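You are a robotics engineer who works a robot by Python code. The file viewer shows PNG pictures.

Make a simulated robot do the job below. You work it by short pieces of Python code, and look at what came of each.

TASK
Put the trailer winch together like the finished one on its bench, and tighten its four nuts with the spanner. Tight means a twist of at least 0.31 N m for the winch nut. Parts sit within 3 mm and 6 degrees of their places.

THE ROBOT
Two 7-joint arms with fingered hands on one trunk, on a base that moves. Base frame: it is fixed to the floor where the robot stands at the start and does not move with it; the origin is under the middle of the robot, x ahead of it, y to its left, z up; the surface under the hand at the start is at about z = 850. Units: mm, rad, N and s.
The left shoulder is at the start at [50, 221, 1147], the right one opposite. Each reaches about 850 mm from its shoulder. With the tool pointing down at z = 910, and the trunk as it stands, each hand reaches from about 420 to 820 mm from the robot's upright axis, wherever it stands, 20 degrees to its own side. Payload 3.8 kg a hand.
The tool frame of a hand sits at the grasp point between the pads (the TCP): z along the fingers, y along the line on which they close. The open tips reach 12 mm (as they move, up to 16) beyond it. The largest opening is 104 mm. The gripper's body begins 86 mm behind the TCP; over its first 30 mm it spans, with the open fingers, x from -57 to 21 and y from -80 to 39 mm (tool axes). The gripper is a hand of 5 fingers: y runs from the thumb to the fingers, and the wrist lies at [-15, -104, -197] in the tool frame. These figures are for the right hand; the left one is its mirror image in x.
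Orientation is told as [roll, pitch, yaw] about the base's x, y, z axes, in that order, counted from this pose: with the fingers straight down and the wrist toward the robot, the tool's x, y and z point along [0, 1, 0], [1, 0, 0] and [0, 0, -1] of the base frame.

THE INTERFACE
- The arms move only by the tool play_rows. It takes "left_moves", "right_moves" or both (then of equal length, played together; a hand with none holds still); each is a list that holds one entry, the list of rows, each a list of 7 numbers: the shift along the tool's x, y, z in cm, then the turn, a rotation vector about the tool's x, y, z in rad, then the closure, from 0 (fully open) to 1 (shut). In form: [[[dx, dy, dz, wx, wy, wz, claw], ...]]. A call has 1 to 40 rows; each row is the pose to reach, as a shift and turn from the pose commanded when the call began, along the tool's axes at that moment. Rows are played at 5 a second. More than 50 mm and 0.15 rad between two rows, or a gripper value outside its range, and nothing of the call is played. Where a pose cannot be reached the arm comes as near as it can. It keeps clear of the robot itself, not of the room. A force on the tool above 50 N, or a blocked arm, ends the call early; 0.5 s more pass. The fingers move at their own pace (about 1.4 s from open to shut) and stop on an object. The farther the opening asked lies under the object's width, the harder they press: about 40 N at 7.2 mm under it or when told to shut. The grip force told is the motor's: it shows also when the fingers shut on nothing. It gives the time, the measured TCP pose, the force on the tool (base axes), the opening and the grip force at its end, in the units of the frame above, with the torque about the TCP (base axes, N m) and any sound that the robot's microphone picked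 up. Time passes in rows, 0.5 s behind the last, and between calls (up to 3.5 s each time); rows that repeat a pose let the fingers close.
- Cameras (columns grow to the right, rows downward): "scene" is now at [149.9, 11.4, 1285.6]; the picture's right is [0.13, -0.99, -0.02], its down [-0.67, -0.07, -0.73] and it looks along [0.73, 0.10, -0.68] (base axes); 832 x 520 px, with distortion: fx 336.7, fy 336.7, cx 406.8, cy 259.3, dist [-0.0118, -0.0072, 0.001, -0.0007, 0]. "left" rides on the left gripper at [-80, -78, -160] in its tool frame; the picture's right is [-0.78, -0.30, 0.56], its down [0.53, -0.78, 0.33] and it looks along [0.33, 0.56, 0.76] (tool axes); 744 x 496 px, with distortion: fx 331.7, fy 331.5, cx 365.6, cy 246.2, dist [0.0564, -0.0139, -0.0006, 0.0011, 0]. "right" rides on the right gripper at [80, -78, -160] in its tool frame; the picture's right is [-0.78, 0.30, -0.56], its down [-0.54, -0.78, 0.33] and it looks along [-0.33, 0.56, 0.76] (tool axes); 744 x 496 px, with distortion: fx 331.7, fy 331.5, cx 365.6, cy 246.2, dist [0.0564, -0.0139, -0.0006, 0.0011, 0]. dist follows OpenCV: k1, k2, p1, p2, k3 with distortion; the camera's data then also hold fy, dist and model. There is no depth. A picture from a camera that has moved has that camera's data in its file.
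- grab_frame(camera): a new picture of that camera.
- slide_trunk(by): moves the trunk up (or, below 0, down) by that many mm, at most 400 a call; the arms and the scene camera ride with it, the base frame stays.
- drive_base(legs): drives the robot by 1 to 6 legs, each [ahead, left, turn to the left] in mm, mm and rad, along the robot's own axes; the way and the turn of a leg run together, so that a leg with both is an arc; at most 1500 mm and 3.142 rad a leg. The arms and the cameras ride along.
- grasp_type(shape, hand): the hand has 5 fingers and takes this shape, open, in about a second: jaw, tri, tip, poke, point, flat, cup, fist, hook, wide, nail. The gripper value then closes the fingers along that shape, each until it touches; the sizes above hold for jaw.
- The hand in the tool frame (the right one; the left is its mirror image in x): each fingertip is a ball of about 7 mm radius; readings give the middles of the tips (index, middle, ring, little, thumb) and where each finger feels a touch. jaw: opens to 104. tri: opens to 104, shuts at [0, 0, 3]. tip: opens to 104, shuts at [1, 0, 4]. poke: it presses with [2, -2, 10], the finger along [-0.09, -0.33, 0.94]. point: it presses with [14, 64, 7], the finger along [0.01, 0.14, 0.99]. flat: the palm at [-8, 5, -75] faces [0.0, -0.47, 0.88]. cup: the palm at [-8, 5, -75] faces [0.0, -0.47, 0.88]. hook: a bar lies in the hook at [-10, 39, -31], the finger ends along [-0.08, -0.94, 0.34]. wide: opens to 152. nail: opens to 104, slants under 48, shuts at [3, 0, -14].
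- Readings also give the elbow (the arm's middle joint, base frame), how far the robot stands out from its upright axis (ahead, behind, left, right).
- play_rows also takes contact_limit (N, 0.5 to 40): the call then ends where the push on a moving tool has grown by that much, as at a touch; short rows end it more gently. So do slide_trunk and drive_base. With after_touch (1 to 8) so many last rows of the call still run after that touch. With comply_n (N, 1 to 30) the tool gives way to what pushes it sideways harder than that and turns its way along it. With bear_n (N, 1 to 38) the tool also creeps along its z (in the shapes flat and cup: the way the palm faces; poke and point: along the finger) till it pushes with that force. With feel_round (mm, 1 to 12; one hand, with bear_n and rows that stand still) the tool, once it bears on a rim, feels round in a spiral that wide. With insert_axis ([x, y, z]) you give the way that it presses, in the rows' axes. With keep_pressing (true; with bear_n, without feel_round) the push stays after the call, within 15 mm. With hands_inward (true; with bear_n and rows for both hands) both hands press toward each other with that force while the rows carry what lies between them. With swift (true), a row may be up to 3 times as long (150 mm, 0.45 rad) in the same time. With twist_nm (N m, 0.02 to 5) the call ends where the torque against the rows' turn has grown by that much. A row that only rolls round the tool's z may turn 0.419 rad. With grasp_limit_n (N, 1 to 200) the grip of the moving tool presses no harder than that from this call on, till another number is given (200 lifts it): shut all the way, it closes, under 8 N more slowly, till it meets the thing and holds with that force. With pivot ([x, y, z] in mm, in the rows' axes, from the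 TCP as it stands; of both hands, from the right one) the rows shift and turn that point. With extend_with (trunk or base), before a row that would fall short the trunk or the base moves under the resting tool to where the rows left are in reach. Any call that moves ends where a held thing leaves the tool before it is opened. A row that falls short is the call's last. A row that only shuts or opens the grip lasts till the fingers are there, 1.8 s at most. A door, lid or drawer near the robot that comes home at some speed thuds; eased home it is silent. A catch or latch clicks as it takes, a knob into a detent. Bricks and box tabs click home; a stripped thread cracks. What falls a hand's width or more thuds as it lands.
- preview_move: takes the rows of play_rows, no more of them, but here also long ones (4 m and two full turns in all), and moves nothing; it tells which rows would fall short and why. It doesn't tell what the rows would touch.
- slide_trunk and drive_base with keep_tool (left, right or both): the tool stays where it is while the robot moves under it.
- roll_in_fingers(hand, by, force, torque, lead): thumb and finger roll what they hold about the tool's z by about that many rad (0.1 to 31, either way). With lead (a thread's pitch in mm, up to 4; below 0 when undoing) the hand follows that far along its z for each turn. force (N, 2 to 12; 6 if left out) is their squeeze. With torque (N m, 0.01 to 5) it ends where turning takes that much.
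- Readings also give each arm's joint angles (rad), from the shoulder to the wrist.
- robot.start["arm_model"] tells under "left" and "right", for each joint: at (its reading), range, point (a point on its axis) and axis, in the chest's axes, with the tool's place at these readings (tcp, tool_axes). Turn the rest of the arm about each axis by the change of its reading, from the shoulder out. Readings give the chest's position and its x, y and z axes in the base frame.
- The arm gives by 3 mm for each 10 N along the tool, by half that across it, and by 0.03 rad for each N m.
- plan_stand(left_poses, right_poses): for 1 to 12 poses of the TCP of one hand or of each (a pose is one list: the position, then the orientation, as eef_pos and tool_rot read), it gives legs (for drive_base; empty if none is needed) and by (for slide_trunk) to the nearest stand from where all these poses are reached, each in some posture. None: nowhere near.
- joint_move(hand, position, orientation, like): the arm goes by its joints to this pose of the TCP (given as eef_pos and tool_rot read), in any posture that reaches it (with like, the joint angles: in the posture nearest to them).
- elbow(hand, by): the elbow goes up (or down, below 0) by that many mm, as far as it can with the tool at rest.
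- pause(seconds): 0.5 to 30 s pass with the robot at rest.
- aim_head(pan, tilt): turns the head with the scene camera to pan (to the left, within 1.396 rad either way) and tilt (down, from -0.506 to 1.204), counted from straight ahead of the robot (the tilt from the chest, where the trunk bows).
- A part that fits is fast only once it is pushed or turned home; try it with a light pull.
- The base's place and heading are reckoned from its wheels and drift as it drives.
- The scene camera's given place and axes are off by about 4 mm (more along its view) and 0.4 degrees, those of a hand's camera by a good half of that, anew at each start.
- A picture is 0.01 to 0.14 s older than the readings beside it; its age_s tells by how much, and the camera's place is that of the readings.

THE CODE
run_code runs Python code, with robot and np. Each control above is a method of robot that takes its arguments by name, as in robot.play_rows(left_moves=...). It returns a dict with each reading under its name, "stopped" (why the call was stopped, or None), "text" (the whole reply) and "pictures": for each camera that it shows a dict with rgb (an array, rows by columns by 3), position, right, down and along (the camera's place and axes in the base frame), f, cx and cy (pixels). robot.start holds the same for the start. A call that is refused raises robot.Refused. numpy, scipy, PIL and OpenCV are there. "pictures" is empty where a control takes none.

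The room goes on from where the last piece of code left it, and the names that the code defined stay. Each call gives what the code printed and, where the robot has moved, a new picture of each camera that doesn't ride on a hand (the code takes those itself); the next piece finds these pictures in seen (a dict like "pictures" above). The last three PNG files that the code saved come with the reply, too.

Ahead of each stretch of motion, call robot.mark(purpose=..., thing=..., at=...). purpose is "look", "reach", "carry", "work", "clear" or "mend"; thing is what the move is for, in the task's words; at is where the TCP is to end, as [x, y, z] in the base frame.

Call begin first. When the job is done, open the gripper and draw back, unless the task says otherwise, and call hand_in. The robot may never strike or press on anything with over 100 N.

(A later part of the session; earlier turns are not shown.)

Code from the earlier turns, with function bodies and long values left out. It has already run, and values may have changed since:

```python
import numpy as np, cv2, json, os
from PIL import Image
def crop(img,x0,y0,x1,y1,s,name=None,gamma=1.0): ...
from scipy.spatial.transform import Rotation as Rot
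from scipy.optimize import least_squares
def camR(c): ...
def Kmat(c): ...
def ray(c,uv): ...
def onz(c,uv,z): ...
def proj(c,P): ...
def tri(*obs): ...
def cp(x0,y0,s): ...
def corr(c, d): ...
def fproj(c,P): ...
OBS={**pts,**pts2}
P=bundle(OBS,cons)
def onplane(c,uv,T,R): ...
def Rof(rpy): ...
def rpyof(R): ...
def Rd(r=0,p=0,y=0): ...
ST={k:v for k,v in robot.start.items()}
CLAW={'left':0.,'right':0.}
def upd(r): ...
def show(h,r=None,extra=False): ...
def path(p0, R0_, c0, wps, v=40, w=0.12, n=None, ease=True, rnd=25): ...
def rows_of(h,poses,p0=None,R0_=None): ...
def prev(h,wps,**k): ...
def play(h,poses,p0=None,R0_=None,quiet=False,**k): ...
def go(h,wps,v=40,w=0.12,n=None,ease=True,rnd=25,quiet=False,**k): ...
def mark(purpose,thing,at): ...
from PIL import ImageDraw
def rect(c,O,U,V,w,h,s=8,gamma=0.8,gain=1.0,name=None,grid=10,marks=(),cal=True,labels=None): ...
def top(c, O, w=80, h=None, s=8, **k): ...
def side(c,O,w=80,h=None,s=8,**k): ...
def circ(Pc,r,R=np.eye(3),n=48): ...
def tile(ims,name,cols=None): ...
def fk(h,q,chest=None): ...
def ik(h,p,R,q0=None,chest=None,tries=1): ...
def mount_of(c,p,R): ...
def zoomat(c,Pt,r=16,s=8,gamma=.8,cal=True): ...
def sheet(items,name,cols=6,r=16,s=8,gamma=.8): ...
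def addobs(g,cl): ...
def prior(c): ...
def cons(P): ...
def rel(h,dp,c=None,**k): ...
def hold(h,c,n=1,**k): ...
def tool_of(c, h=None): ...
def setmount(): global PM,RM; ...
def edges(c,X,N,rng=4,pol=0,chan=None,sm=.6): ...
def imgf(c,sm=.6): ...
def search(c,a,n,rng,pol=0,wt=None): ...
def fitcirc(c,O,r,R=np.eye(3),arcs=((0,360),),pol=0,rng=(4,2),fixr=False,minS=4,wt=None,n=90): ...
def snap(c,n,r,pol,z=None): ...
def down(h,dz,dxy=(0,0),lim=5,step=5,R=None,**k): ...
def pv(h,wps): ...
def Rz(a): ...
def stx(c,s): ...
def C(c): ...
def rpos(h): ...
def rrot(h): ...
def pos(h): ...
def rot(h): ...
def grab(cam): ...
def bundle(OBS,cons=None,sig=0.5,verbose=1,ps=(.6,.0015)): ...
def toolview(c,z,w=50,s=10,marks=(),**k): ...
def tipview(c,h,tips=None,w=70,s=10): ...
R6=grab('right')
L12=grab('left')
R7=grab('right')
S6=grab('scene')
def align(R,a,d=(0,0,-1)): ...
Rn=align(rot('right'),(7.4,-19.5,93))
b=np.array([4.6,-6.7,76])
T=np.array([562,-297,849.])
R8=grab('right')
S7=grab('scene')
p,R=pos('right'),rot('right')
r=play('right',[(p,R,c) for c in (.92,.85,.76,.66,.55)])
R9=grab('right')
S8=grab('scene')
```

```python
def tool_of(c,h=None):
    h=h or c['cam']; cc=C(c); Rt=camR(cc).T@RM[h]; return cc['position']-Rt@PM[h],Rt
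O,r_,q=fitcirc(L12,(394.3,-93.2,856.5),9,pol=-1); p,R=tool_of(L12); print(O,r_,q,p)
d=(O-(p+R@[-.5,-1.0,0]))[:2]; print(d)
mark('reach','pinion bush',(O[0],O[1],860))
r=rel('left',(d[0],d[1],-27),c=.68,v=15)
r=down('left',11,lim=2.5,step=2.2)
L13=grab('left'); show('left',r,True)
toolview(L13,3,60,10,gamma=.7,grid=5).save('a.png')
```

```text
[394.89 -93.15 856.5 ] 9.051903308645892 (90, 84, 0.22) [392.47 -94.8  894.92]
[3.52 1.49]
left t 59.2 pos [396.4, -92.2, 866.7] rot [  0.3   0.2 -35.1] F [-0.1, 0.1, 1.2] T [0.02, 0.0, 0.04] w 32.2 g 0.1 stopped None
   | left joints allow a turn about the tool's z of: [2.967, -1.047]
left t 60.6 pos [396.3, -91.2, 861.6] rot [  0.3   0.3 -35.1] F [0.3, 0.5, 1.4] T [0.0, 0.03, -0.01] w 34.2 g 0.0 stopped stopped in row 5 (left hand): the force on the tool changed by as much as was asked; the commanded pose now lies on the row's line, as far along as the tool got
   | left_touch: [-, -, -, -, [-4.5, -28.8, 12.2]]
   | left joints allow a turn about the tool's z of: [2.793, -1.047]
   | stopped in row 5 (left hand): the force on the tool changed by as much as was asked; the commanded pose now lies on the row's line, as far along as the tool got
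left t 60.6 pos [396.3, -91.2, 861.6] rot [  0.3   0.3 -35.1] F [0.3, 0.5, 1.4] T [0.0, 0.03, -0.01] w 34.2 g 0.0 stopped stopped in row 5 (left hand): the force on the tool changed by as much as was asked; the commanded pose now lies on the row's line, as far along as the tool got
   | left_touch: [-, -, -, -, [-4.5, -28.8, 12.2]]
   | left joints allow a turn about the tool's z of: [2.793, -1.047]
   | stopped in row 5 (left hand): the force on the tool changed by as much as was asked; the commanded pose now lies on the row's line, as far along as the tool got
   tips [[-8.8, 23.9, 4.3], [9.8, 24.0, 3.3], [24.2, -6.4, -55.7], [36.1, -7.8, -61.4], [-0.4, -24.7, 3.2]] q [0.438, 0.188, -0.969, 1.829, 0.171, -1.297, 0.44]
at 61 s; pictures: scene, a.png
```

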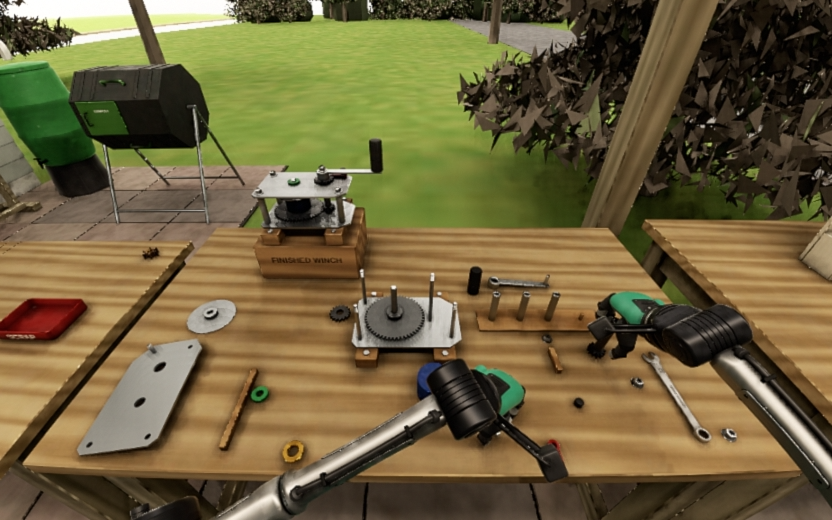

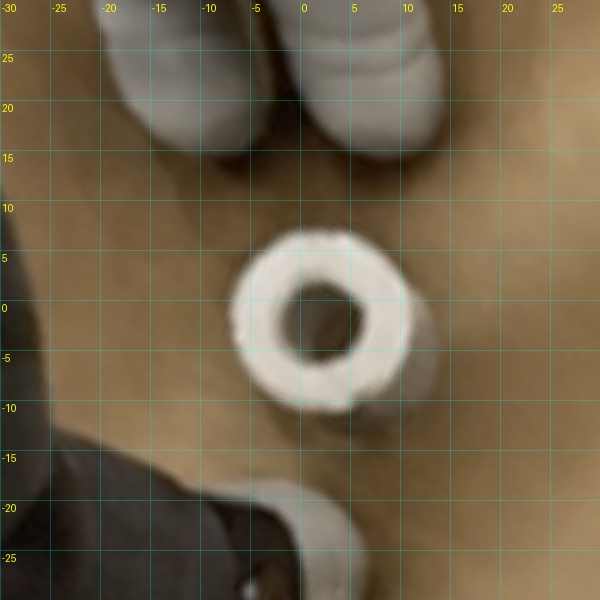

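```python
r=hold('left',1,2,grasp_limit_n=7); show('left',r,True)
L14=grab('left')
ok=r['left_gripper_width']>5
if ok:
    mark('carry','pinion bush',(585.7,27.6,950))
    p=pos('left'); 
    r=go('left',[(p+[0,0,25],None,None),((440,-70,1010),None,None),((570,20,1032),Rd(0,0,-30),None)],v=35,rnd=15); show('left',r,True)
L15=grab('left')
tile([toolview(L14,4.6,50,11,gamma=.7,grid=5),toolview(L15,4.6,50,11,gamma=.7,grid=5),crop(L15['rgb'],200,120,600,480,1.6)],'a.png')
```

```text
left t 61.5 pos [396.2, -91.9, 863.4] rot [  0.3   0.3 -35.1] F [-1.3, 1.7, 3.6] T [0.02, 0.06, -0.04] w 11.6 g 0.1 stopped None
   | left_mean force: [-0.35, 0.54, 2.05]
   | left_touch: [[-6.0, 7.9, 4.7], -, -, -, [-3.1, -17.6, 12.3]]
   | right_mean force: [0.18, -0.1, 0.05]
   | left joints allow a turn about the tool's z of: [2.793, -1.047]
left t 61.5 pos [396.2, -91.9, 863.4] rot [  0.3   0.3 -35.1] F [-1.3, 1.7, 3.6] T [0.02, 0.06, -0.04] w 11.6 g 0.1 stopped None
   | left_mean force: [-0.35, 0.54, 2.05]
   | left_touch: [[-6.0, 7.9, 4.7], -, -, -, [-3.1, -17.6, 12.3]]
   | right_mean force: [0.18, -0.1, 0.05]
   | left joints allow a turn about the tool's z of: [2.793, -1.047]
   tips [[-9.0, 13.7, 4.6], [9.0, 13.7, 4.5], [24.2, -6.4, -55.7], [36.1, -7.8, -61.4], [-0.1, -15.6, 3.8]] q [0.44, 0.188, -0.969, 1.831, 0.173, -1.299, 0.44]
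left t 64.6 pos [570.6, 20.8, 1031.6] rot [  0.1  -0.1 -30.2] F [0.0, -0.2, 0.3] T [0.01, -0.03, 0.0] w 0.2 g 7.1 stopped None
   | left joints allow a turn about the tool's z of: [1.571, -1.396]
left t 64.6 pos [570.6, 20.8, 1031.6] rot [  0.1  -0.1 -30.2] F [0.0, -0.2, 0.3] T [0.01, -0.03, 0.0] w 0.2 g 7.1 stopped None
   | left joints allow a turn about the tool's z of: [1.571, -1.396]
   tips [[-9.4, 4.4, 3.8], [10.7, 3.6, 4.0], [24.4, -3.4, -65.7], [37.9, -4.7, -70.7], [-0.4, -3.3, 3.3]] q [0.927, 0.253, -0.672, 1.566, 0.625, -1.459, 0.208]
at 65 s; pictures: scene, a.png
```

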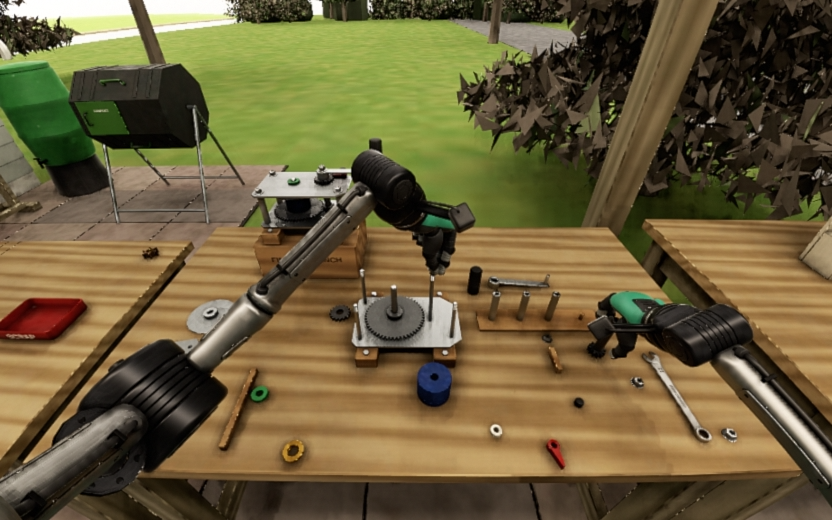

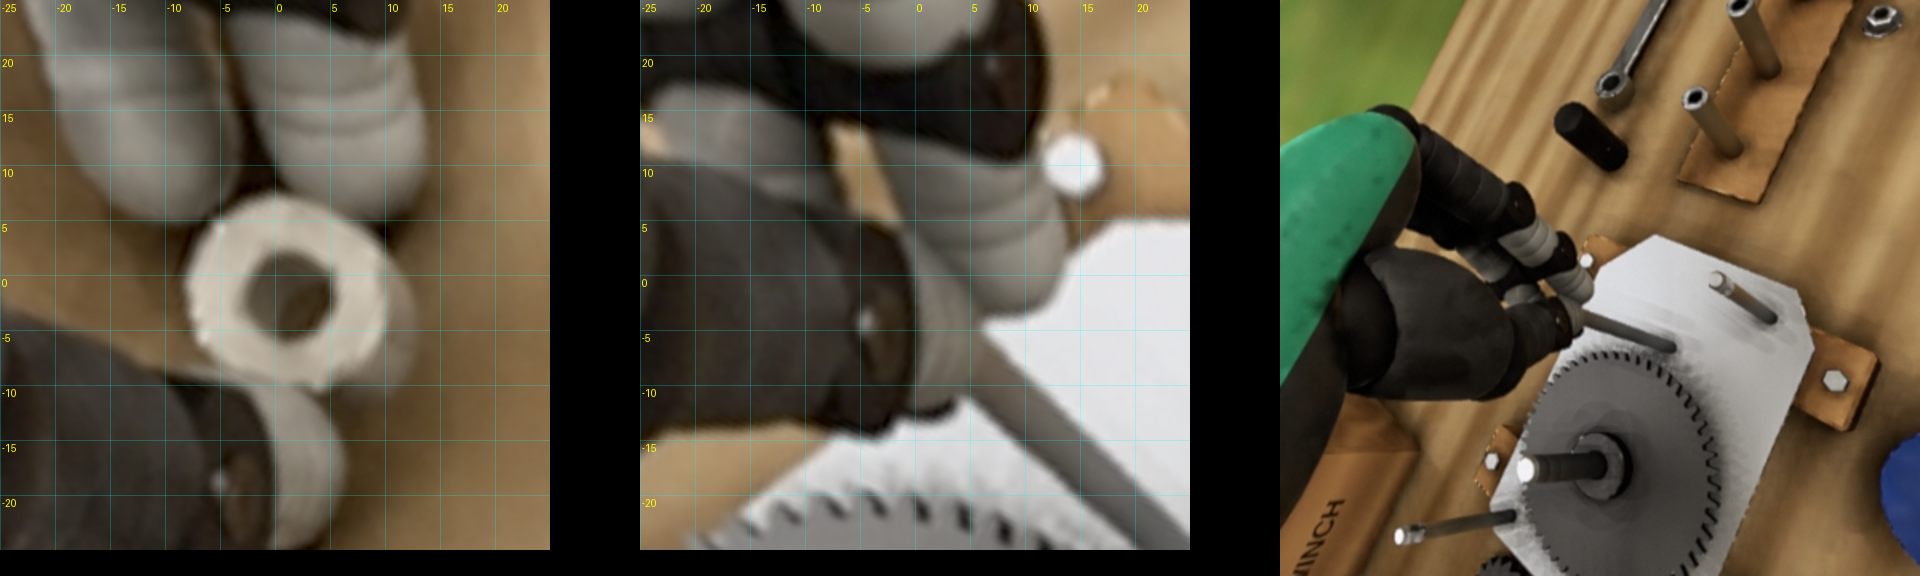

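```python
mark('mend','pinion bush',(394.5,-93,875))
r=upd(robot.grasp_type(shape='nail',hand='left')); CLAW['left']=0; show('left',r,True)
r=go('left',[((440,-70,1010),Rd(0,0,-35),.55),((396,-92,890),None,.72)],v=40); show('left',r,True)
L16=grab('left')
tile([tipview(L16,'left',w=70),top(L16,(394.5,-93,856.5),50,s=12,grid=5),crop(L16['rgb'],250,180,500,430,2.6)],'a.png')
```

```text
left t 65.5 pos [570.4, 20.7, 1031.5] rot [  0.1  -0.1 -30.2] F [-1.0, 0.0, 0.2] T [-0.01, 0.02, 0.0] w 95.1 g 0.1 stopped None
   tips [[-2.0, 56.2, 2.6], [9.6, -4.7, -44.5], [25.4, -5.7, -57.6], [37.2, -8.6, -65.1], [-0.4, -56.8, 1.6]] q [0.925, 0.253, -0.672, 1.566, 0.625, -1.459, 0.208]
left t 68.0 pos [394.2, -92.7, 889.9] rot [ -0.2   0.2 -34.9] F [-0.9, 0.0, -0.9] T [-0.01, -0.02, -0.02] w 30.0 g 0.1 stopped None
   | left joints allow a turn about the tool's z of: [3.491, -1.047]
left t 68.0 pos [394.2, -92.7, 889.9] rot [ -0.2   0.2 -34.9] F [-0.9, 0.0, -0.9] T [-0.01, -0.02, -0.02] w 30.0 g 0.1 stopped None
   | left joints allow a turn about the tool's z of: [3.491, -1.047]
   tips [[-2.6, 19.5, -14.4], [7.7, -3.8, -48.1], [24.8, -7.0, -56.4], [36.7, -7.7, -61.6], [-2.2, -23.3, -15.0]] q [0.553, 0.236, -1.035, 1.885, 0.255, -1.349, 0.538]
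at 68 s; pictures: scene
```

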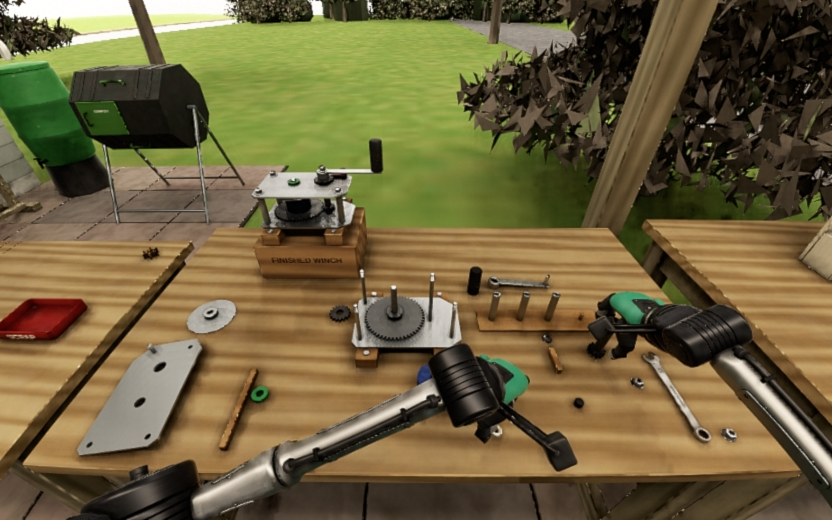

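```python
def tile(ims,name,cols=None):
    cols=cols or len(ims); w=max(i.width for i in ims); h=max(i.height for i in ims); rws=(len(ims)+cols-1)//cols
    if rws==1:
        o=Image.new('RGB',(sum(i.width for i in ims),h)); x=0
        for i in ims: o.paste(i,(x,0)); x+=i.width
    else:
        o=Image.new('RGB',(w*cols,h*rws))
        for k,i in enumerate(ims): o.paste(i,((k%cols)*w,(k//cols)*h))
    if o.width>2000: o=o.resize((2000,int(o.height*2000/o.width)),Image.LANCZOS)
    o.save(name)
def tipview(c,h,tips=None,w=70,s=10,z=None):
    p,R=tool_of(c); tips=np.array(tips if tips is not None else ST[h+'_fingertips']); ms=[]
    for t in tips[[0,1,4]]:
        X=p+R@t; d=X-C(c)['position']; d/=np.linalg.norm(d); a=np.cross(d,[0,0,1.]); a/=np.linalg.norm(a); ms.append(circ(X,7,np.c_[a,np.cross(d,a),d]))
    return toolview(c,tips[0][2] if z is None else z,w,s,marks=ms,gamma=.6,grid=5)
tile([tipview(L16,'left',w=80,s=8),top(L16,(394.5,-93,856.5),40,s=12,grid=5),crop(L16['rgb'],250,180,500,430,2.6)],'a.png')
O,r_,q=fitcirc(L16,(394.3,-93.2,856.5),9,pol=-1); p,R=tool_of(L16); print(O,r_,q,p,R.T@(O-p))
```

```text
[393.78 -93.66 856.5 ] 8.942051897513565 (90, 88, 0.19) [394.71 -92.97 890.38] [-0.94 -0.3  33.88]
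at 68 s; pictures: a.png
```

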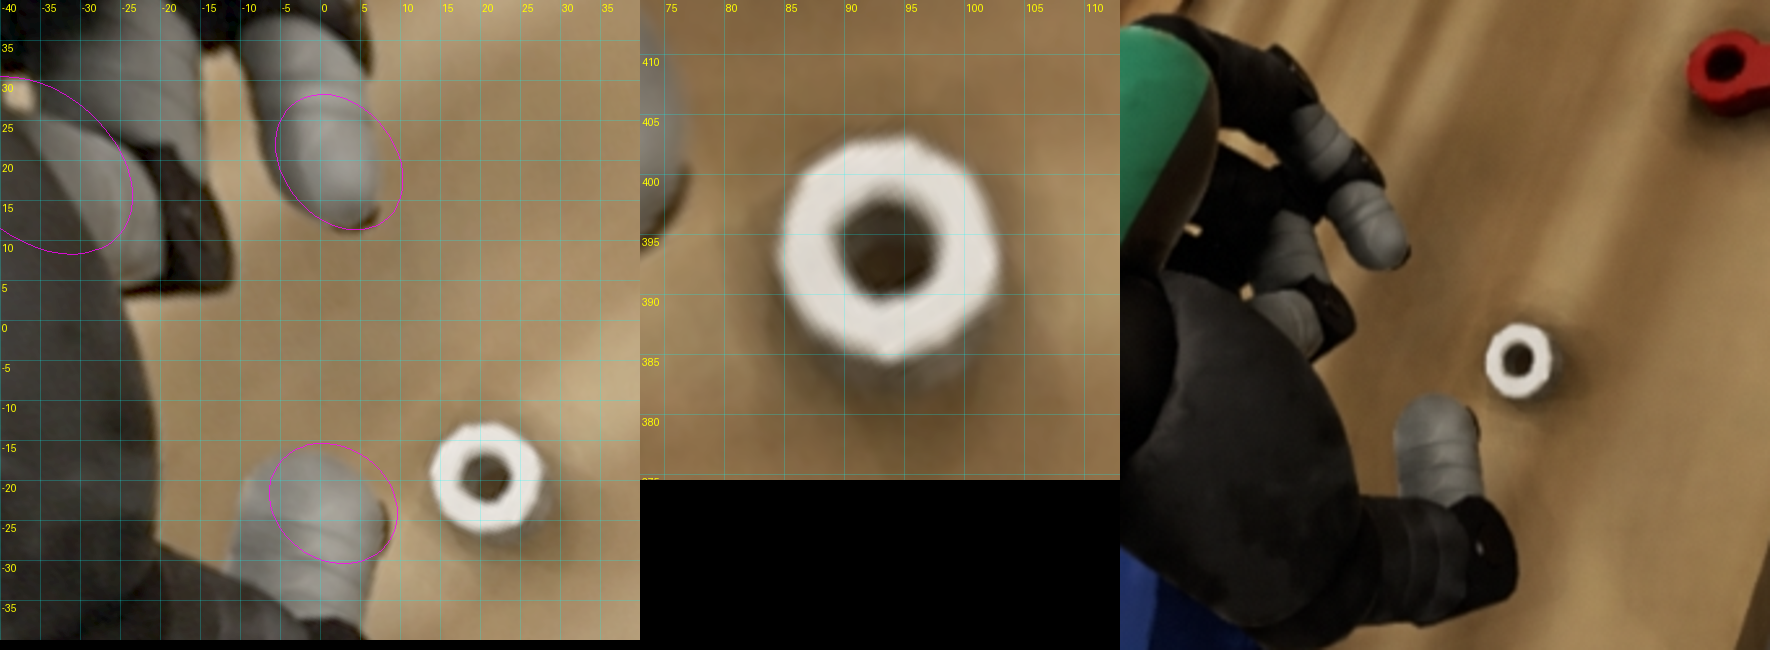

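```python
d=R@np.array([.2,1.2,0])
r=rel('left',(d[0],d[1],-40),v=18)
r=hold('left',.72,4,bear_n=3); show('left',r,True)
r=hold('left',1,4,bear_n=3,grasp_limit_n=5); show('left',r,True)
L17=grab('left'); tipview(L17,'left',w=60,s=10).save('a.png')
```

```text
left t 69.4 pos [395.2, -92.5, 849.1] rot [ -0.2   0.2 -34.9] F [0.1, 0.1, 0.7] T [0.01, 0.02, -0.02] w 29.1 g 0.1 stopped None
   | left joints allow a turn about the tool's z of: [2.793, -1.047]
left t 70.4 pos [396.1, -92.7, 844.8] rot [ -0.2   0.3 -34.9] F [0.8, -0.4, 0.1] T [0.01, 0.0, 0.01] w 29.1 g 0.0 stopped None
   | left_mean force: [-0.15, 0.02, -0.19]
   | right_mean force: [-0.35, -0.07, 0.05]
   | left joints allow a turn about the tool's z of: [2.618, -1.047]
left t 70.4 pos [396.1, -92.7, 844.8] rot [ -0.2   0.3 -34.9] F [0.8, -0.4, 0.1] T [0.01, 0.0, 0.01] w 29.1 g 0.0 stopped None
   | left_mean force: [-0.15, 0.02, -0.19]
   | right_mean force: [-0.35, -0.07, 0.05]
   | left joints allow a turn about the tool's z of: [2.618, -1.047]
   tips [[-1.8, 22.4, -12.9], [8.9, -4.5, -47.1], [24.9, -7.4, -54.8], [36.2, -7.7, -61.8], [-2.2, -23.3, -15.0]] q [0.506, 0.244, -1.063, 1.794, 0.213, -1.229, 0.536]
left t 72.8 pos [396.6, -93.9, 844.4] rot [ -0.3   0.2 -34.9] F [0.3, -0.1, 3.1] T [-0.01, 0.03, 0.01] w 11.5 g 4.9 stopped None
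   | left_mean force: [-0.04, 0.6, 2.78]
   | left_touch: [[-5.8, 7.8, -12.3], -, -, -, [-4.4, -10.2, -12.3]]
   | right_mean force: [-0.18, -0.05, -0.05]
   | left joints allow a turn about the tool's z of: [2.618, -1.047]
left t 72.8 pos [396.6, -93.9, 844.4] rot [ -0.3   0.2 -34.9] F [0.3, -0.1, 3.1] T [-0.01, 0.03, 0.01] w 11.5 g 4.9 stopped None
   | left_mean force: [-0.04, 0.6, 2.78]
   | left_touch: [[-5.8, 7.8, -12.3], -, -, -, [-4.4, -10.2, -12.3]]
   | right_mean force: [-0.18, -0.05, -0.05]
   | left joints allow a turn about the tool's z of: [2.618, -1.047]
   tips [[-2.8, 13.1, -13.2], [8.9, -3.6, -56.8], [24.0, -4.9, -63.0], [36.7, -6.1, -69.3], [-2.9, -15.1, -15.0]] q [0.504, 0.243, -1.063, 1.792, 0.209, -1.223, 0.538]
at 73 s; pictures: scene, a.png
```

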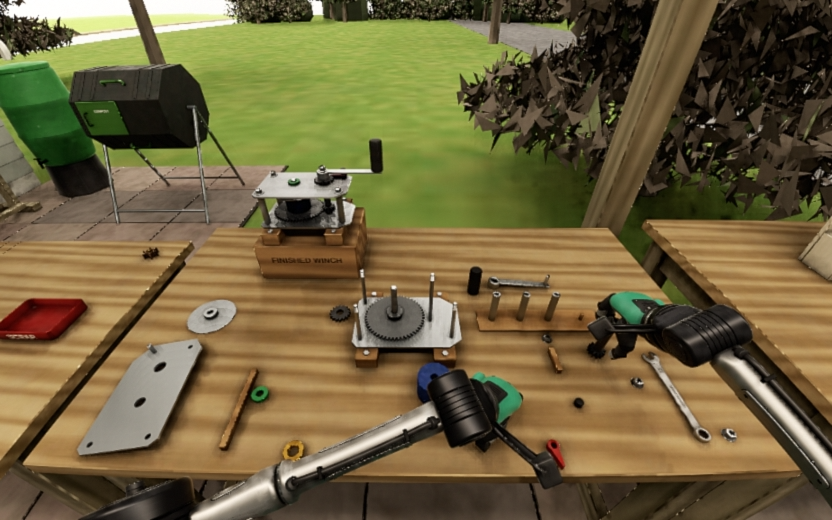

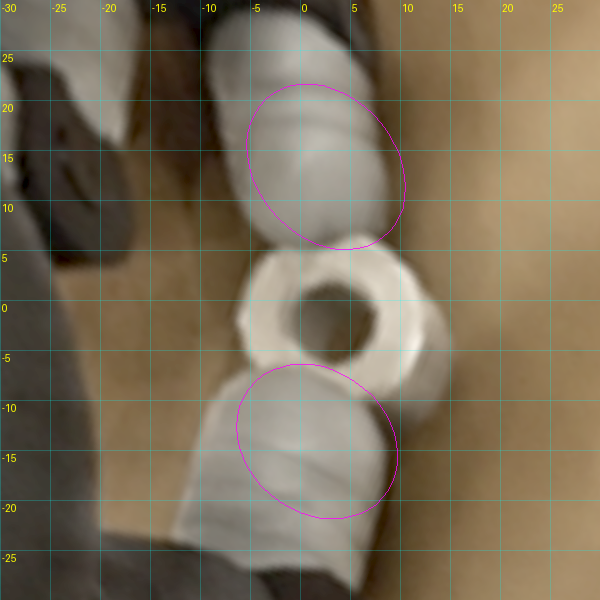

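```python
mark('carry','pinion bush',(585.7,27.6,945))
p,R=pos('left'),rot('left')
r=play('left',[(p+[0,0,z],R,1) for z in (5,13,21,29)]); show('left',r,True)
L18=grab('left'); tile([toolview(L17,-12.3,40,14,grid=5),toolview(L18,-12.3,40,14,grid=5)],'a.png')
```

```text
left t 74.1 pos [395.8, -92.0, 871.1] rot [ -0.3   0.2 -34.9] F [-1.1, -0.5, -0.2] T [0.0, 0.01, 0.01] w 10.8 g 5.2 stopped None
   | left_touch: [[-4.9, 8.7, -7.8], -, -, -, [-5.7, -9.6, -9.0]]
   | left joints allow a turn about the tool's z of: [2.967, -1.047]
left t 74.1 pos [395.8, -92.0, 871.1] rot [ -0.3   0.2 -34.9] F [-1.1, -0.5, -0.2] T [0.0, 0.01, 0.01] w 10.8 g 5.2 stopped None
   | left_touch: [[-4.9, 8.7, -7.8], -, -, -, [-5.7, -9.6, -9.0]]
   | left joints allow a turn about the tool's z of: [2.967, -1.047]
   tips [[-3.4, 11.3, -13.2], [8.9, -3.6, -56.8], [24.0, -4.9, -63.0], [36.7, -6.1, -69.3], [-2.9, -15.1, -15.0]] q [0.527, 0.237, -1.042, 1.847, 0.234, -1.299, 0.531]
at 74 s; pictures: scene, a.png
```

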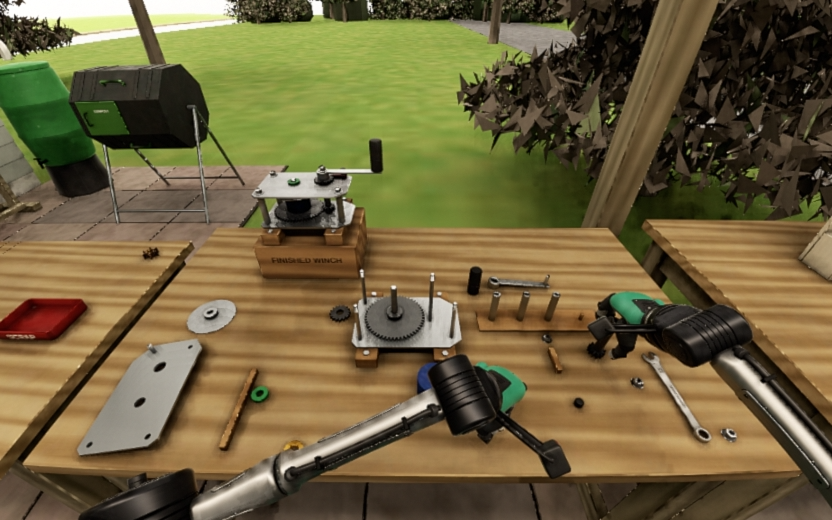

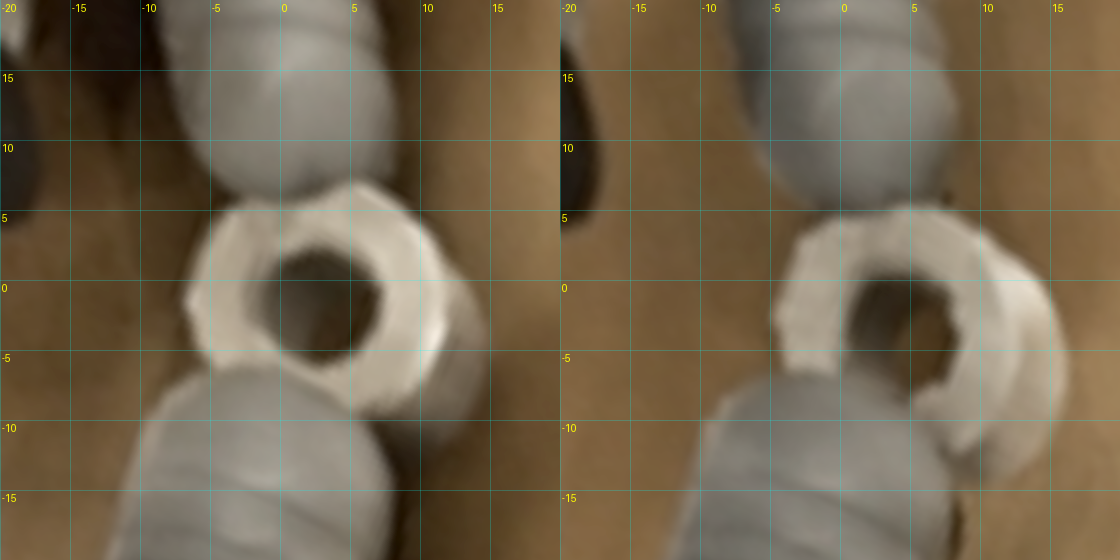

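```python
FEAT={'axle_top':(4.43,-1),'pin_top':(3.0,-1),'FR_top':(2.9,0),'FL_top':(2.9,0),'BL_top':(2.9,0),'boltFL':(4.7,-1),'boltFR':(4.7,-1),'boltBR':(4.7,-1),'boltBL':(4.7,-1)}
def reloc(c,names=None,verbose=True,ps=(.9,.002),rng=(4,2),keep=False):
    c['d']=np.zeros(6); ob=[]
    for it in range(2):
        ob=[]
        for n in names or FEAT:
            u,v=fproj(C(c),P[n])[0]
            if not(8<u<c['rgb'].shape[1]-8 and 8<v<c['rgb'].shape[0]-8): continue
            r0,pol=FEAT[n]
            try: O,r_,q=fitcirc(c,P[n],r0,pol=pol,rng=rng if it==0 else (2,1.5),n=48)
            except Exception: continue
            if q[1]>=30 and abs(r_-r0)<.55: ob.append((n,fproj(C(c),O)[0],r_,q))
        if not ob: print('no features'); return
        pp=np.array([ps[0]]*3+[ps[1]]*3)
        def f(x):
            c['d']=x*pp; return np.r_[x,((fproj(C(c),np.array([P[o[0]] for o in ob]))-np.array([o[1] for o in ob]))/.35).ravel()]
        s=least_squares(f,np.zeros(6),loss='soft_l1',f_scale=2); f(s.x)
    if verbose: print('reloc',c['d'][:3],np.degrees(c['d'][3:]),[(o[0],np.round(fproj(C(c),P[o[0]])[0]-o[1],1).tolist()) for o in ob])
    if keep:
        for o in ob: OBS[o[0]]=[k for k in OBS[o[0]] if k[0] is not c]+[(c,tuple(o[1]))]
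reloc(L15,keep=True)
Rl=Rd(0,0,-30); T=P['pin_top']+[0,0,14]-Rl@[-3,-2,-2]
r=go('left',[((420,-80,980),None,None),((480,-45,1020),None,None),(T,Rl,None)],v=30,rnd=25); show('left',r,True)
L19=grab('left'); reloc(L19,keep=True)
tile([toolview(L18,-9.6,40,14,grid=5),toolview(L19,-9.6,40,14,grid=5,marks=[circ(P['pin_top'],4)]),crop(L19['rgb'],200,120,600,480,1.6)],'a.png')
```

```text
reloc [ 1.04 -0.13 -0.11] [-0.04  0.07  0.05] [('axle_top', [0.2, -0.1]), ('BL_top', [-0.1, -0.1]), ('boltFR', [0.1, 0.1]), ('boltBR', [-0.0, 0.0]), ('boltBL', [-0.1, 0.2])]
left t 77.0 pos [588.3, 29.0, 1019.0] rot [  0.1  -0.1 -30.4] F [0.1, 0.7, -0.6] T [0.01, 0.0, 0.03] w 10.8 g 4.3 stopped None
   | left_touch: [[-5.0, 8.1, -8.2], -, -, -, [-4.7, -10.0, -9.2]]
   | left joints allow a turn about the tool's z of: [1.396, -1.92]
left t 77.0 pos [588.3, 29.0, 1019.0] rot [  0.1  -0.1 -30.4] F [0.1, 0.7, -0.6] T [0.01, 0.0, 0.03] w 10.8 g 4.3 stopped None
   | left_touch: [[-5.0, 8.1, -8.2], -, -, -, [-4.7, -10.0, -9.2]]
   | left joints allow a turn about the tool's z of: [1.396, -1.92]
   tips [[-3.4, 11.3, -13.2], [8.9, -3.6, -56.8], [24.0, -4.9, -63.0], [36.7, -6.1, -69.3], [-2.9, -15.1, -15.0]] q [0.927, 0.236, -0.654, 1.487, 0.618, -1.414, 0.15]
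numpy/_core/fromnumeric.py:3860: RuntimeWarning: Mean of empty slice.
  return _methods._mean(a, axis=axis, dtype=dtype,
numpy/_core/_methods.py:144: RuntimeWarning: invalid value encountered in scalar divide
  ret = ret.dtype.type(ret / rcount)
reloc [ 0.88 -0.58 -0.76] [0.07 0.03 0.09] [('axle_top', [0.0, -0.2]), ('FR_top', [0.2, 0.3]), ('BL_top', [-0.3, -0.0]), ('boltFR', [0.1, -0.1]), ('boltBR', [-0.1, 0.0])]
at 77 s; pictures: scene, a.png
```

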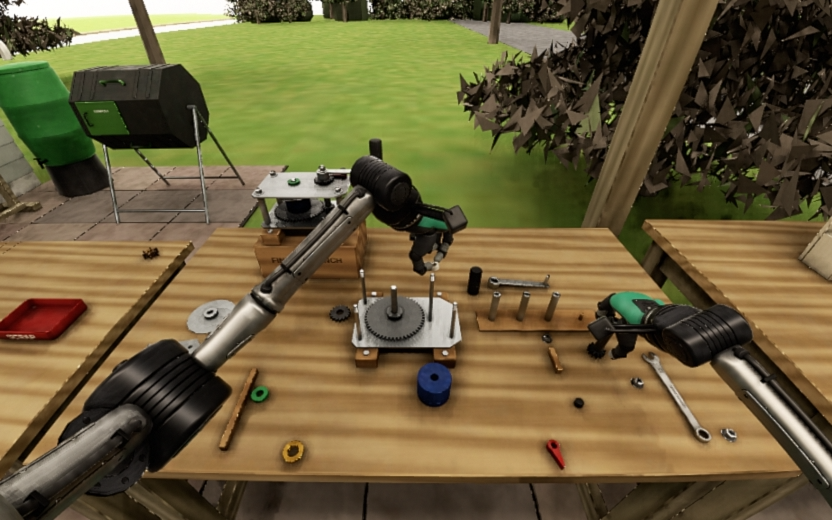

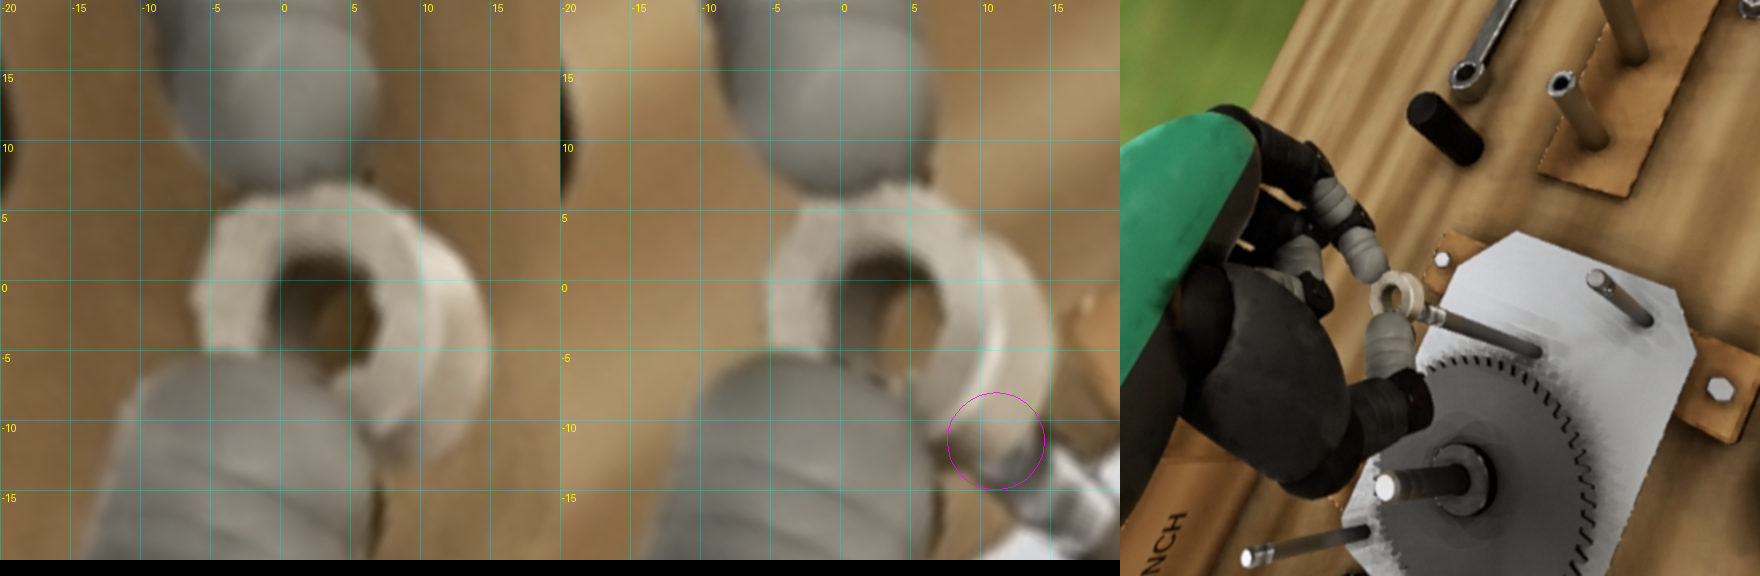

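```python
import warnings; warnings.filterwarnings('ignore')
p,R=tool_of(L19); print(R.T@(P['pin_top']-p)); b=p+R@[-3.5,-1.5,-2.2]; d=P['pin_top']-b; print(d)
r=rel('left',(d[0],d[1],d[2]+5),n=2,ease=False)
r=down('left',17,lim=2,step=2.5)
L20=grab('left'); reloc(L20)
tile([toolview(L20,-9.6,50,12,grid=5,marks=[circ(P['pin_top'],4)])],'a.png')
```

```text
[-0.64 -1.43 13.08]
[  1.56   2.47 -15.27]
left t 77.8 pos [589.1, 30.7, 1008.6] rot [  0.2  -0.2 -30.4] F [0.6, 0.3, 0.2] T [0.03, 0.01, 0.0] w 10.8 g 4.7 stopped None
   | left_touch: [[-5.4, 8.1, -7.7], -, -, -, [-4.6, -10.2, -9.6]]
   | left joints allow a turn about the tool's z of: [1.222, -1.92]
left t 79.5 pos [589.8, 31.3, 1001.1] rot [  0.2  -0.2 -30.4] F [1.8, 0.2, 0.0] T [0.01, 0.01, -0.01] w 10.6 g 4.7 stopped stopped in row 6 (left hand): the force on the tool changed by as much as was asked; the commanded pose now lies on the row's line, as far along as the tool got
   | left_touch: [[-5.3, 8.5, -8.6], -, -, -, [-4.8, -10.5, -8.0]]
   | left joints allow a turn about the tool's z of: [1.222, -1.92]
   | stopped in row 6 (left hand): the force on the tool changed by as much as was asked; the commanded pose now lies on the row's line, as far along as the tool got
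reloc [ 1.48 -0.32  0.08] [0.01 0.04 0.04] [('axle_top', [0.1, -0.3]), ('FR_top', [0.1, 0.2]), ('BL_top', [-0.1, 0.0]), ('boltFR', [0.0, -0.0]), ('boltBR', [-0.1, 0.1])]
at 80 s; pictures: scene, a.png
```

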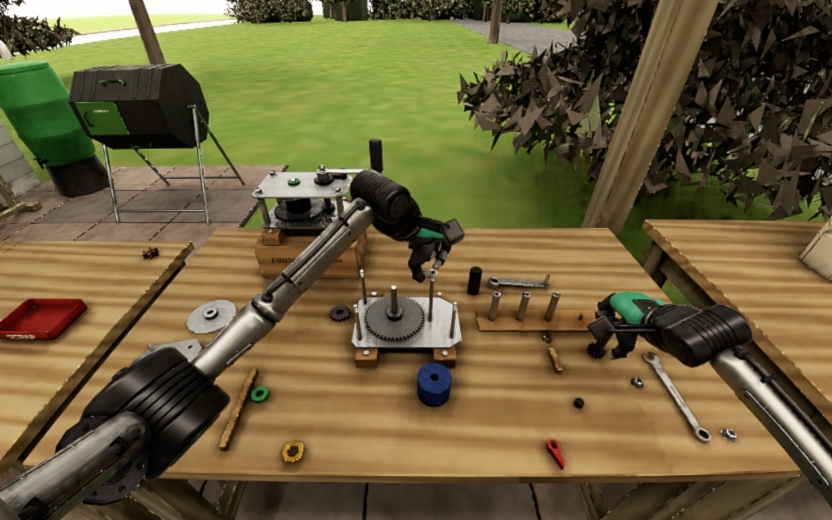

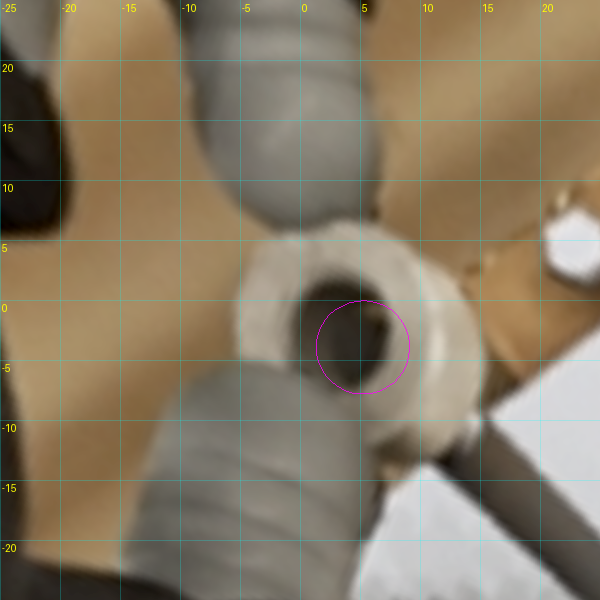

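```python
p,R=pos('left'),rot('left')
r=play('left',[(p+[.4,0,-z],R,1) for z in (1.5,3,5,7,10,14)],contact_limit=4)
L21=grab('left'); reloc(L21)
tile([toolview(L21,-9.6,50,12,grid=5,marks=[circ(P['pin_top'],4)])],'a.png')
```

```text
left t 81.1 pos [588.9, 30.7, 987.0] rot [  0.1  -0.2 -30.4] F [2.3, 0.3, 1.1] T [0.01, 0.05, 0.03] w 10.7 g 5.1 stopped None
   | left_touch: [[-5.3, 8.2, -7.6], -, -, -, [-4.9, -10.2, -8.5]]
   | left joints allow a turn about the tool's z of: [1.222, -1.92]
reloc [ 1.04 -0.9  -0.29] [ 0.01 -0.02  0.05] [('axle_top', [0.1, -0.1]), ('FR_top', [0.3, -0.1]), ('BL_top', [-0.1, -0.0]), ('boltFR', [-0.0, 0.1]), ('boltBR', [-0.3, 0.2])]
at 81 s; pictures: scene, a.png
```

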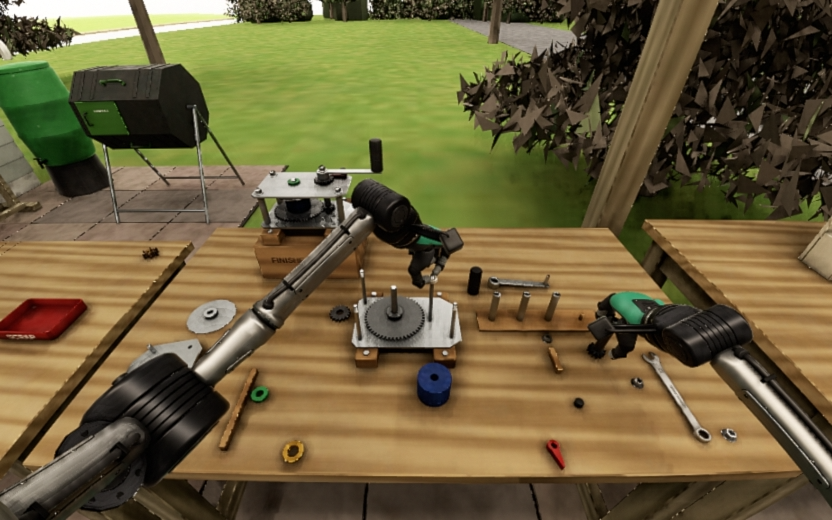

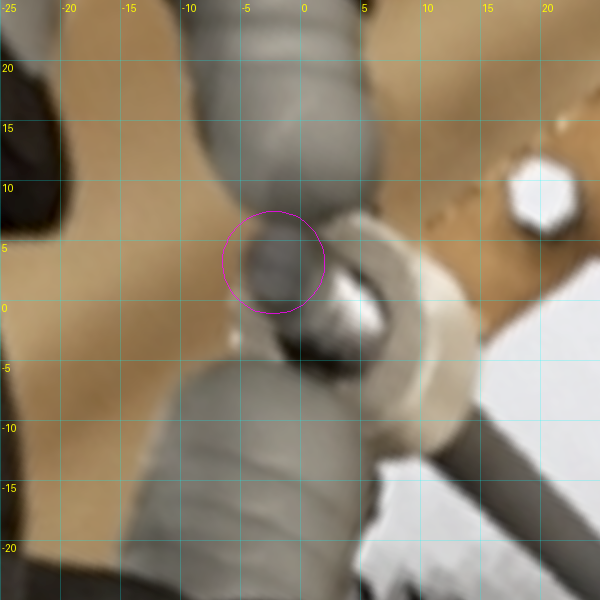

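```python
p,R=pos('left'),rot('left'); b=np.array([-3,-1.5,-6]); B=p+R@b; R2_=align(R,(.055,0,1))
from scipy.spatial.transform import Slerp
def lerpR(R0_,R1_,a): return Rot.from_rotvec(Rot.from_matrix(R1_@R0_.T).as_rotvec()*a).as_matrix()@R0_
ps=[]
for i in range(1,10):
    Ri=lerpR(R,R2_,min(1,i/4)); ps.append((B+[min(.9,.3*i),0,-i*5]-Ri@b,Ri,1))
r=play('left',ps,contact_limit=4)
mark('clear','pinion bush',(585,30,1030))
r=hold('left',.7,1)
L22=grab('left'); crop(L22['rgb'],250,180,600,460,3,'a.png')
```

```text
left t 83.3 pos [590.5, 30.7, 940.9] rot [ -3.    0.1 -30. ] F [-0.4, 0.3, 1.6] T [0.04, -0.03, 0.02] w 10.6 g 4.8 stopped None
   | left_touch: [[-5.2, 8.6, -8.3], -, -, -, [-4.8, -9.4, -7.9]]
   | left joints allow a turn about the tool's z of: [1.222, -1.92]
left t 84.8 pos [590.6, 30.5, 941.0] rot [ -2.9   0.1 -30.1] F [-0.3, -1.0, -0.4] T [-0.03, 0.02, 0.05] w 31.7 g 0.1 stopped None
   | left_mean force: [-0.01, 0.21, -0.15]
   | right_mean force: [0.16, 0.06, -0.04]
   | left joints allow a turn about the tool's z of: [1.222, -1.92]
at 85 s; pictures: scene, a.png
```

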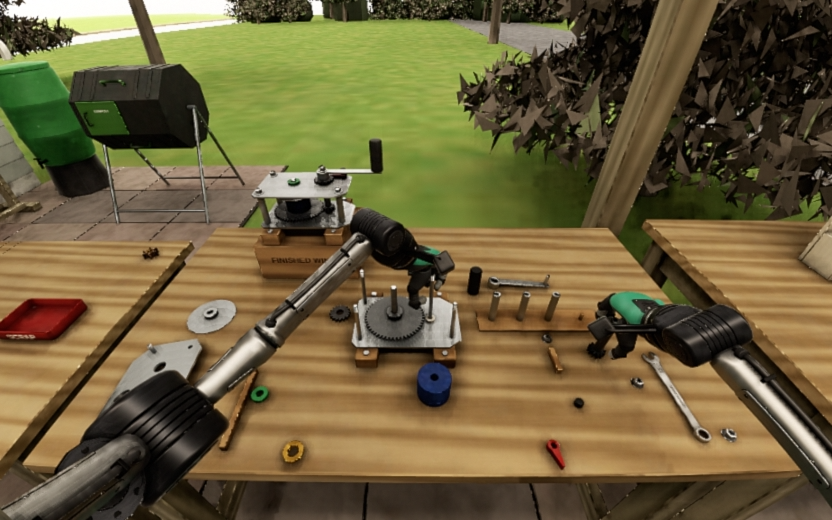

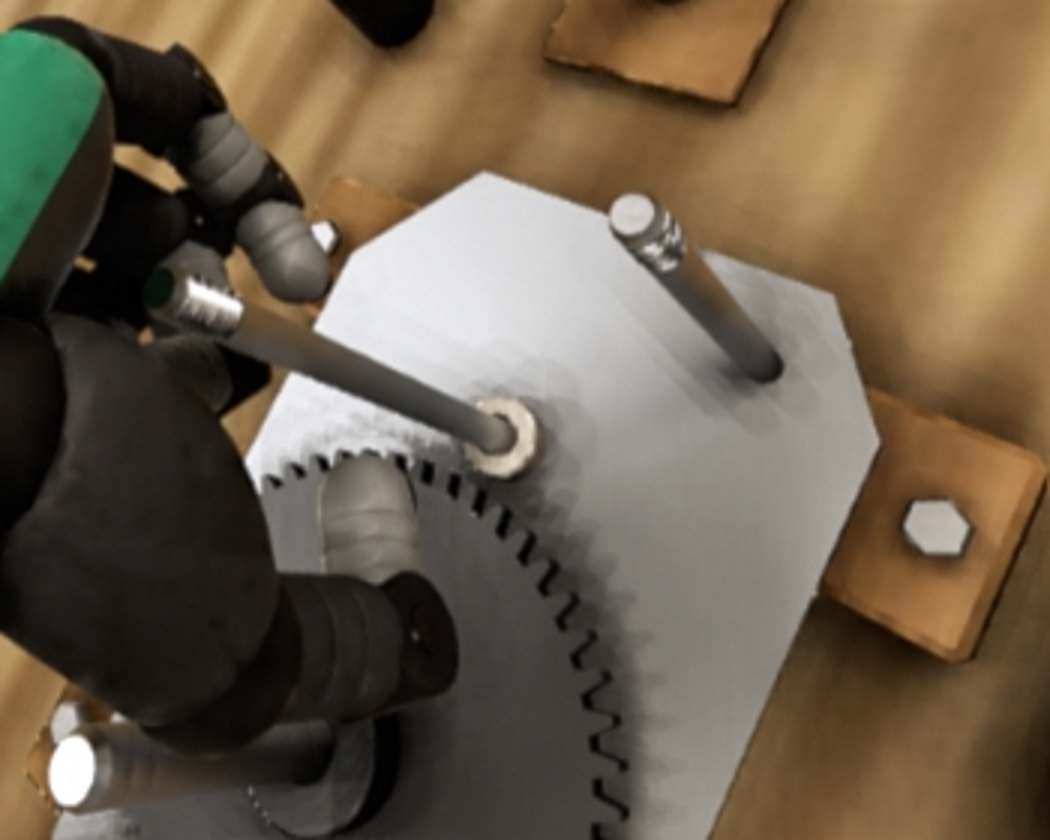

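```python
reloc(L22)
def polar(c,O,r0,r1,a0,a1,R=np.eye(3),sa=6,sr=12,gamma=.6):
    a=np.radians(np.arange(a0,a1,1/sa)); rr=np.arange(r1,r0,-1/sr)
    X=np.array(O,float)+rr[:,None,None]*(np.cos(a)[None,:,None]*R[:,0]+np.sin(a)[None,:,None]*R[:,1])
    uv=fproj(C(c),X.reshape(-1,3)).reshape(len(rr),len(a),2).astype(np.float32)
    im=cv2.remap(c['rgb'],uv[...,0],uv[...,1],cv2.INTER_CUBIC); raw=im.astype(float)
    im=Image.fromarray(((im/255.)**gamma*255).astype(np.uint8)); d=ImageDraw.Draw(im,'RGBA'); st=10 if sa>5 else 30
    for g_ in np.arange(np.ceil(a0/st)*st,a1,st): x=(g_-a0)*sa; d.line([x,0,x,im.height],fill=(0,255,255,70)); d.text((x+2,2),'%g'%g_,fill=(255,255,0,255))
    for g_ in np.arange(np.ceil(r0/2)*2,r1,2): y=(r1-g_)*sr; d.line([0,y,12,y],fill=(0,255,255,255)); d.text((14,y-5),'%g'%g_,fill=(255,255,0,255))
    return im,raw,np.degrees(a),rr
A_=P['axle_top']
im,raw,a,rr=polar(L22,(A_[0],A_[1],898),50,66,-170,-50,sa=14,sr=14)
O,r_,q=fitcirc(R9,(573,-297,952),7.6,arcs=((-90,90),),pol=1); print(O,r_,q)
tile([im,top(R9,(573,-297,952),40,s=10,grid=5,gamma=.5,marks=[circ(O,r_)])],'a.png',1)
top(R9,(573,-297,863),44,s=14,grid=5,gamma=.45,name='b.png')
Fl=P['flange']; mark('reach','flange',(Fl[0],Fl[1],862))
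p=pos('left')
r=go('left',[(p+[0,0,85],None,None),(p+[-20,110,110],Rd(0,0,-15),None),((540,440,1010),Rd(0,0,5),None),((Fl[0]-6,Fl[1],925),Rd(0,0,10),.5)],v=42,rnd=20)
```

```text
reloc [ 0.47 -0.82 -0.13] [-0.05  0.04  0.08] [('axle_top', [0.1, -0.3]), ('FR_top', [-0.1, -0.0]), ('boltFR', [0.2, 0.2]), ('boltBL', [-0.2, 0.2])]
[ 560.53 -284.19  952.  ] 22.25898113435474 (9, 4, 1.39)
left t 88.7 pos [557.1, 505.4, 925.4] rot [-0.2  0.4  9.8] F [0.2, -0.8, 0.4] T [0.03, -0.03, 0.0] w 52.5 g 0.0 stopped None
   | left joints allow a turn about the tool's z of: [1.047, -1.92]
at 89 s; pictures: scene, a.png, b.png
```

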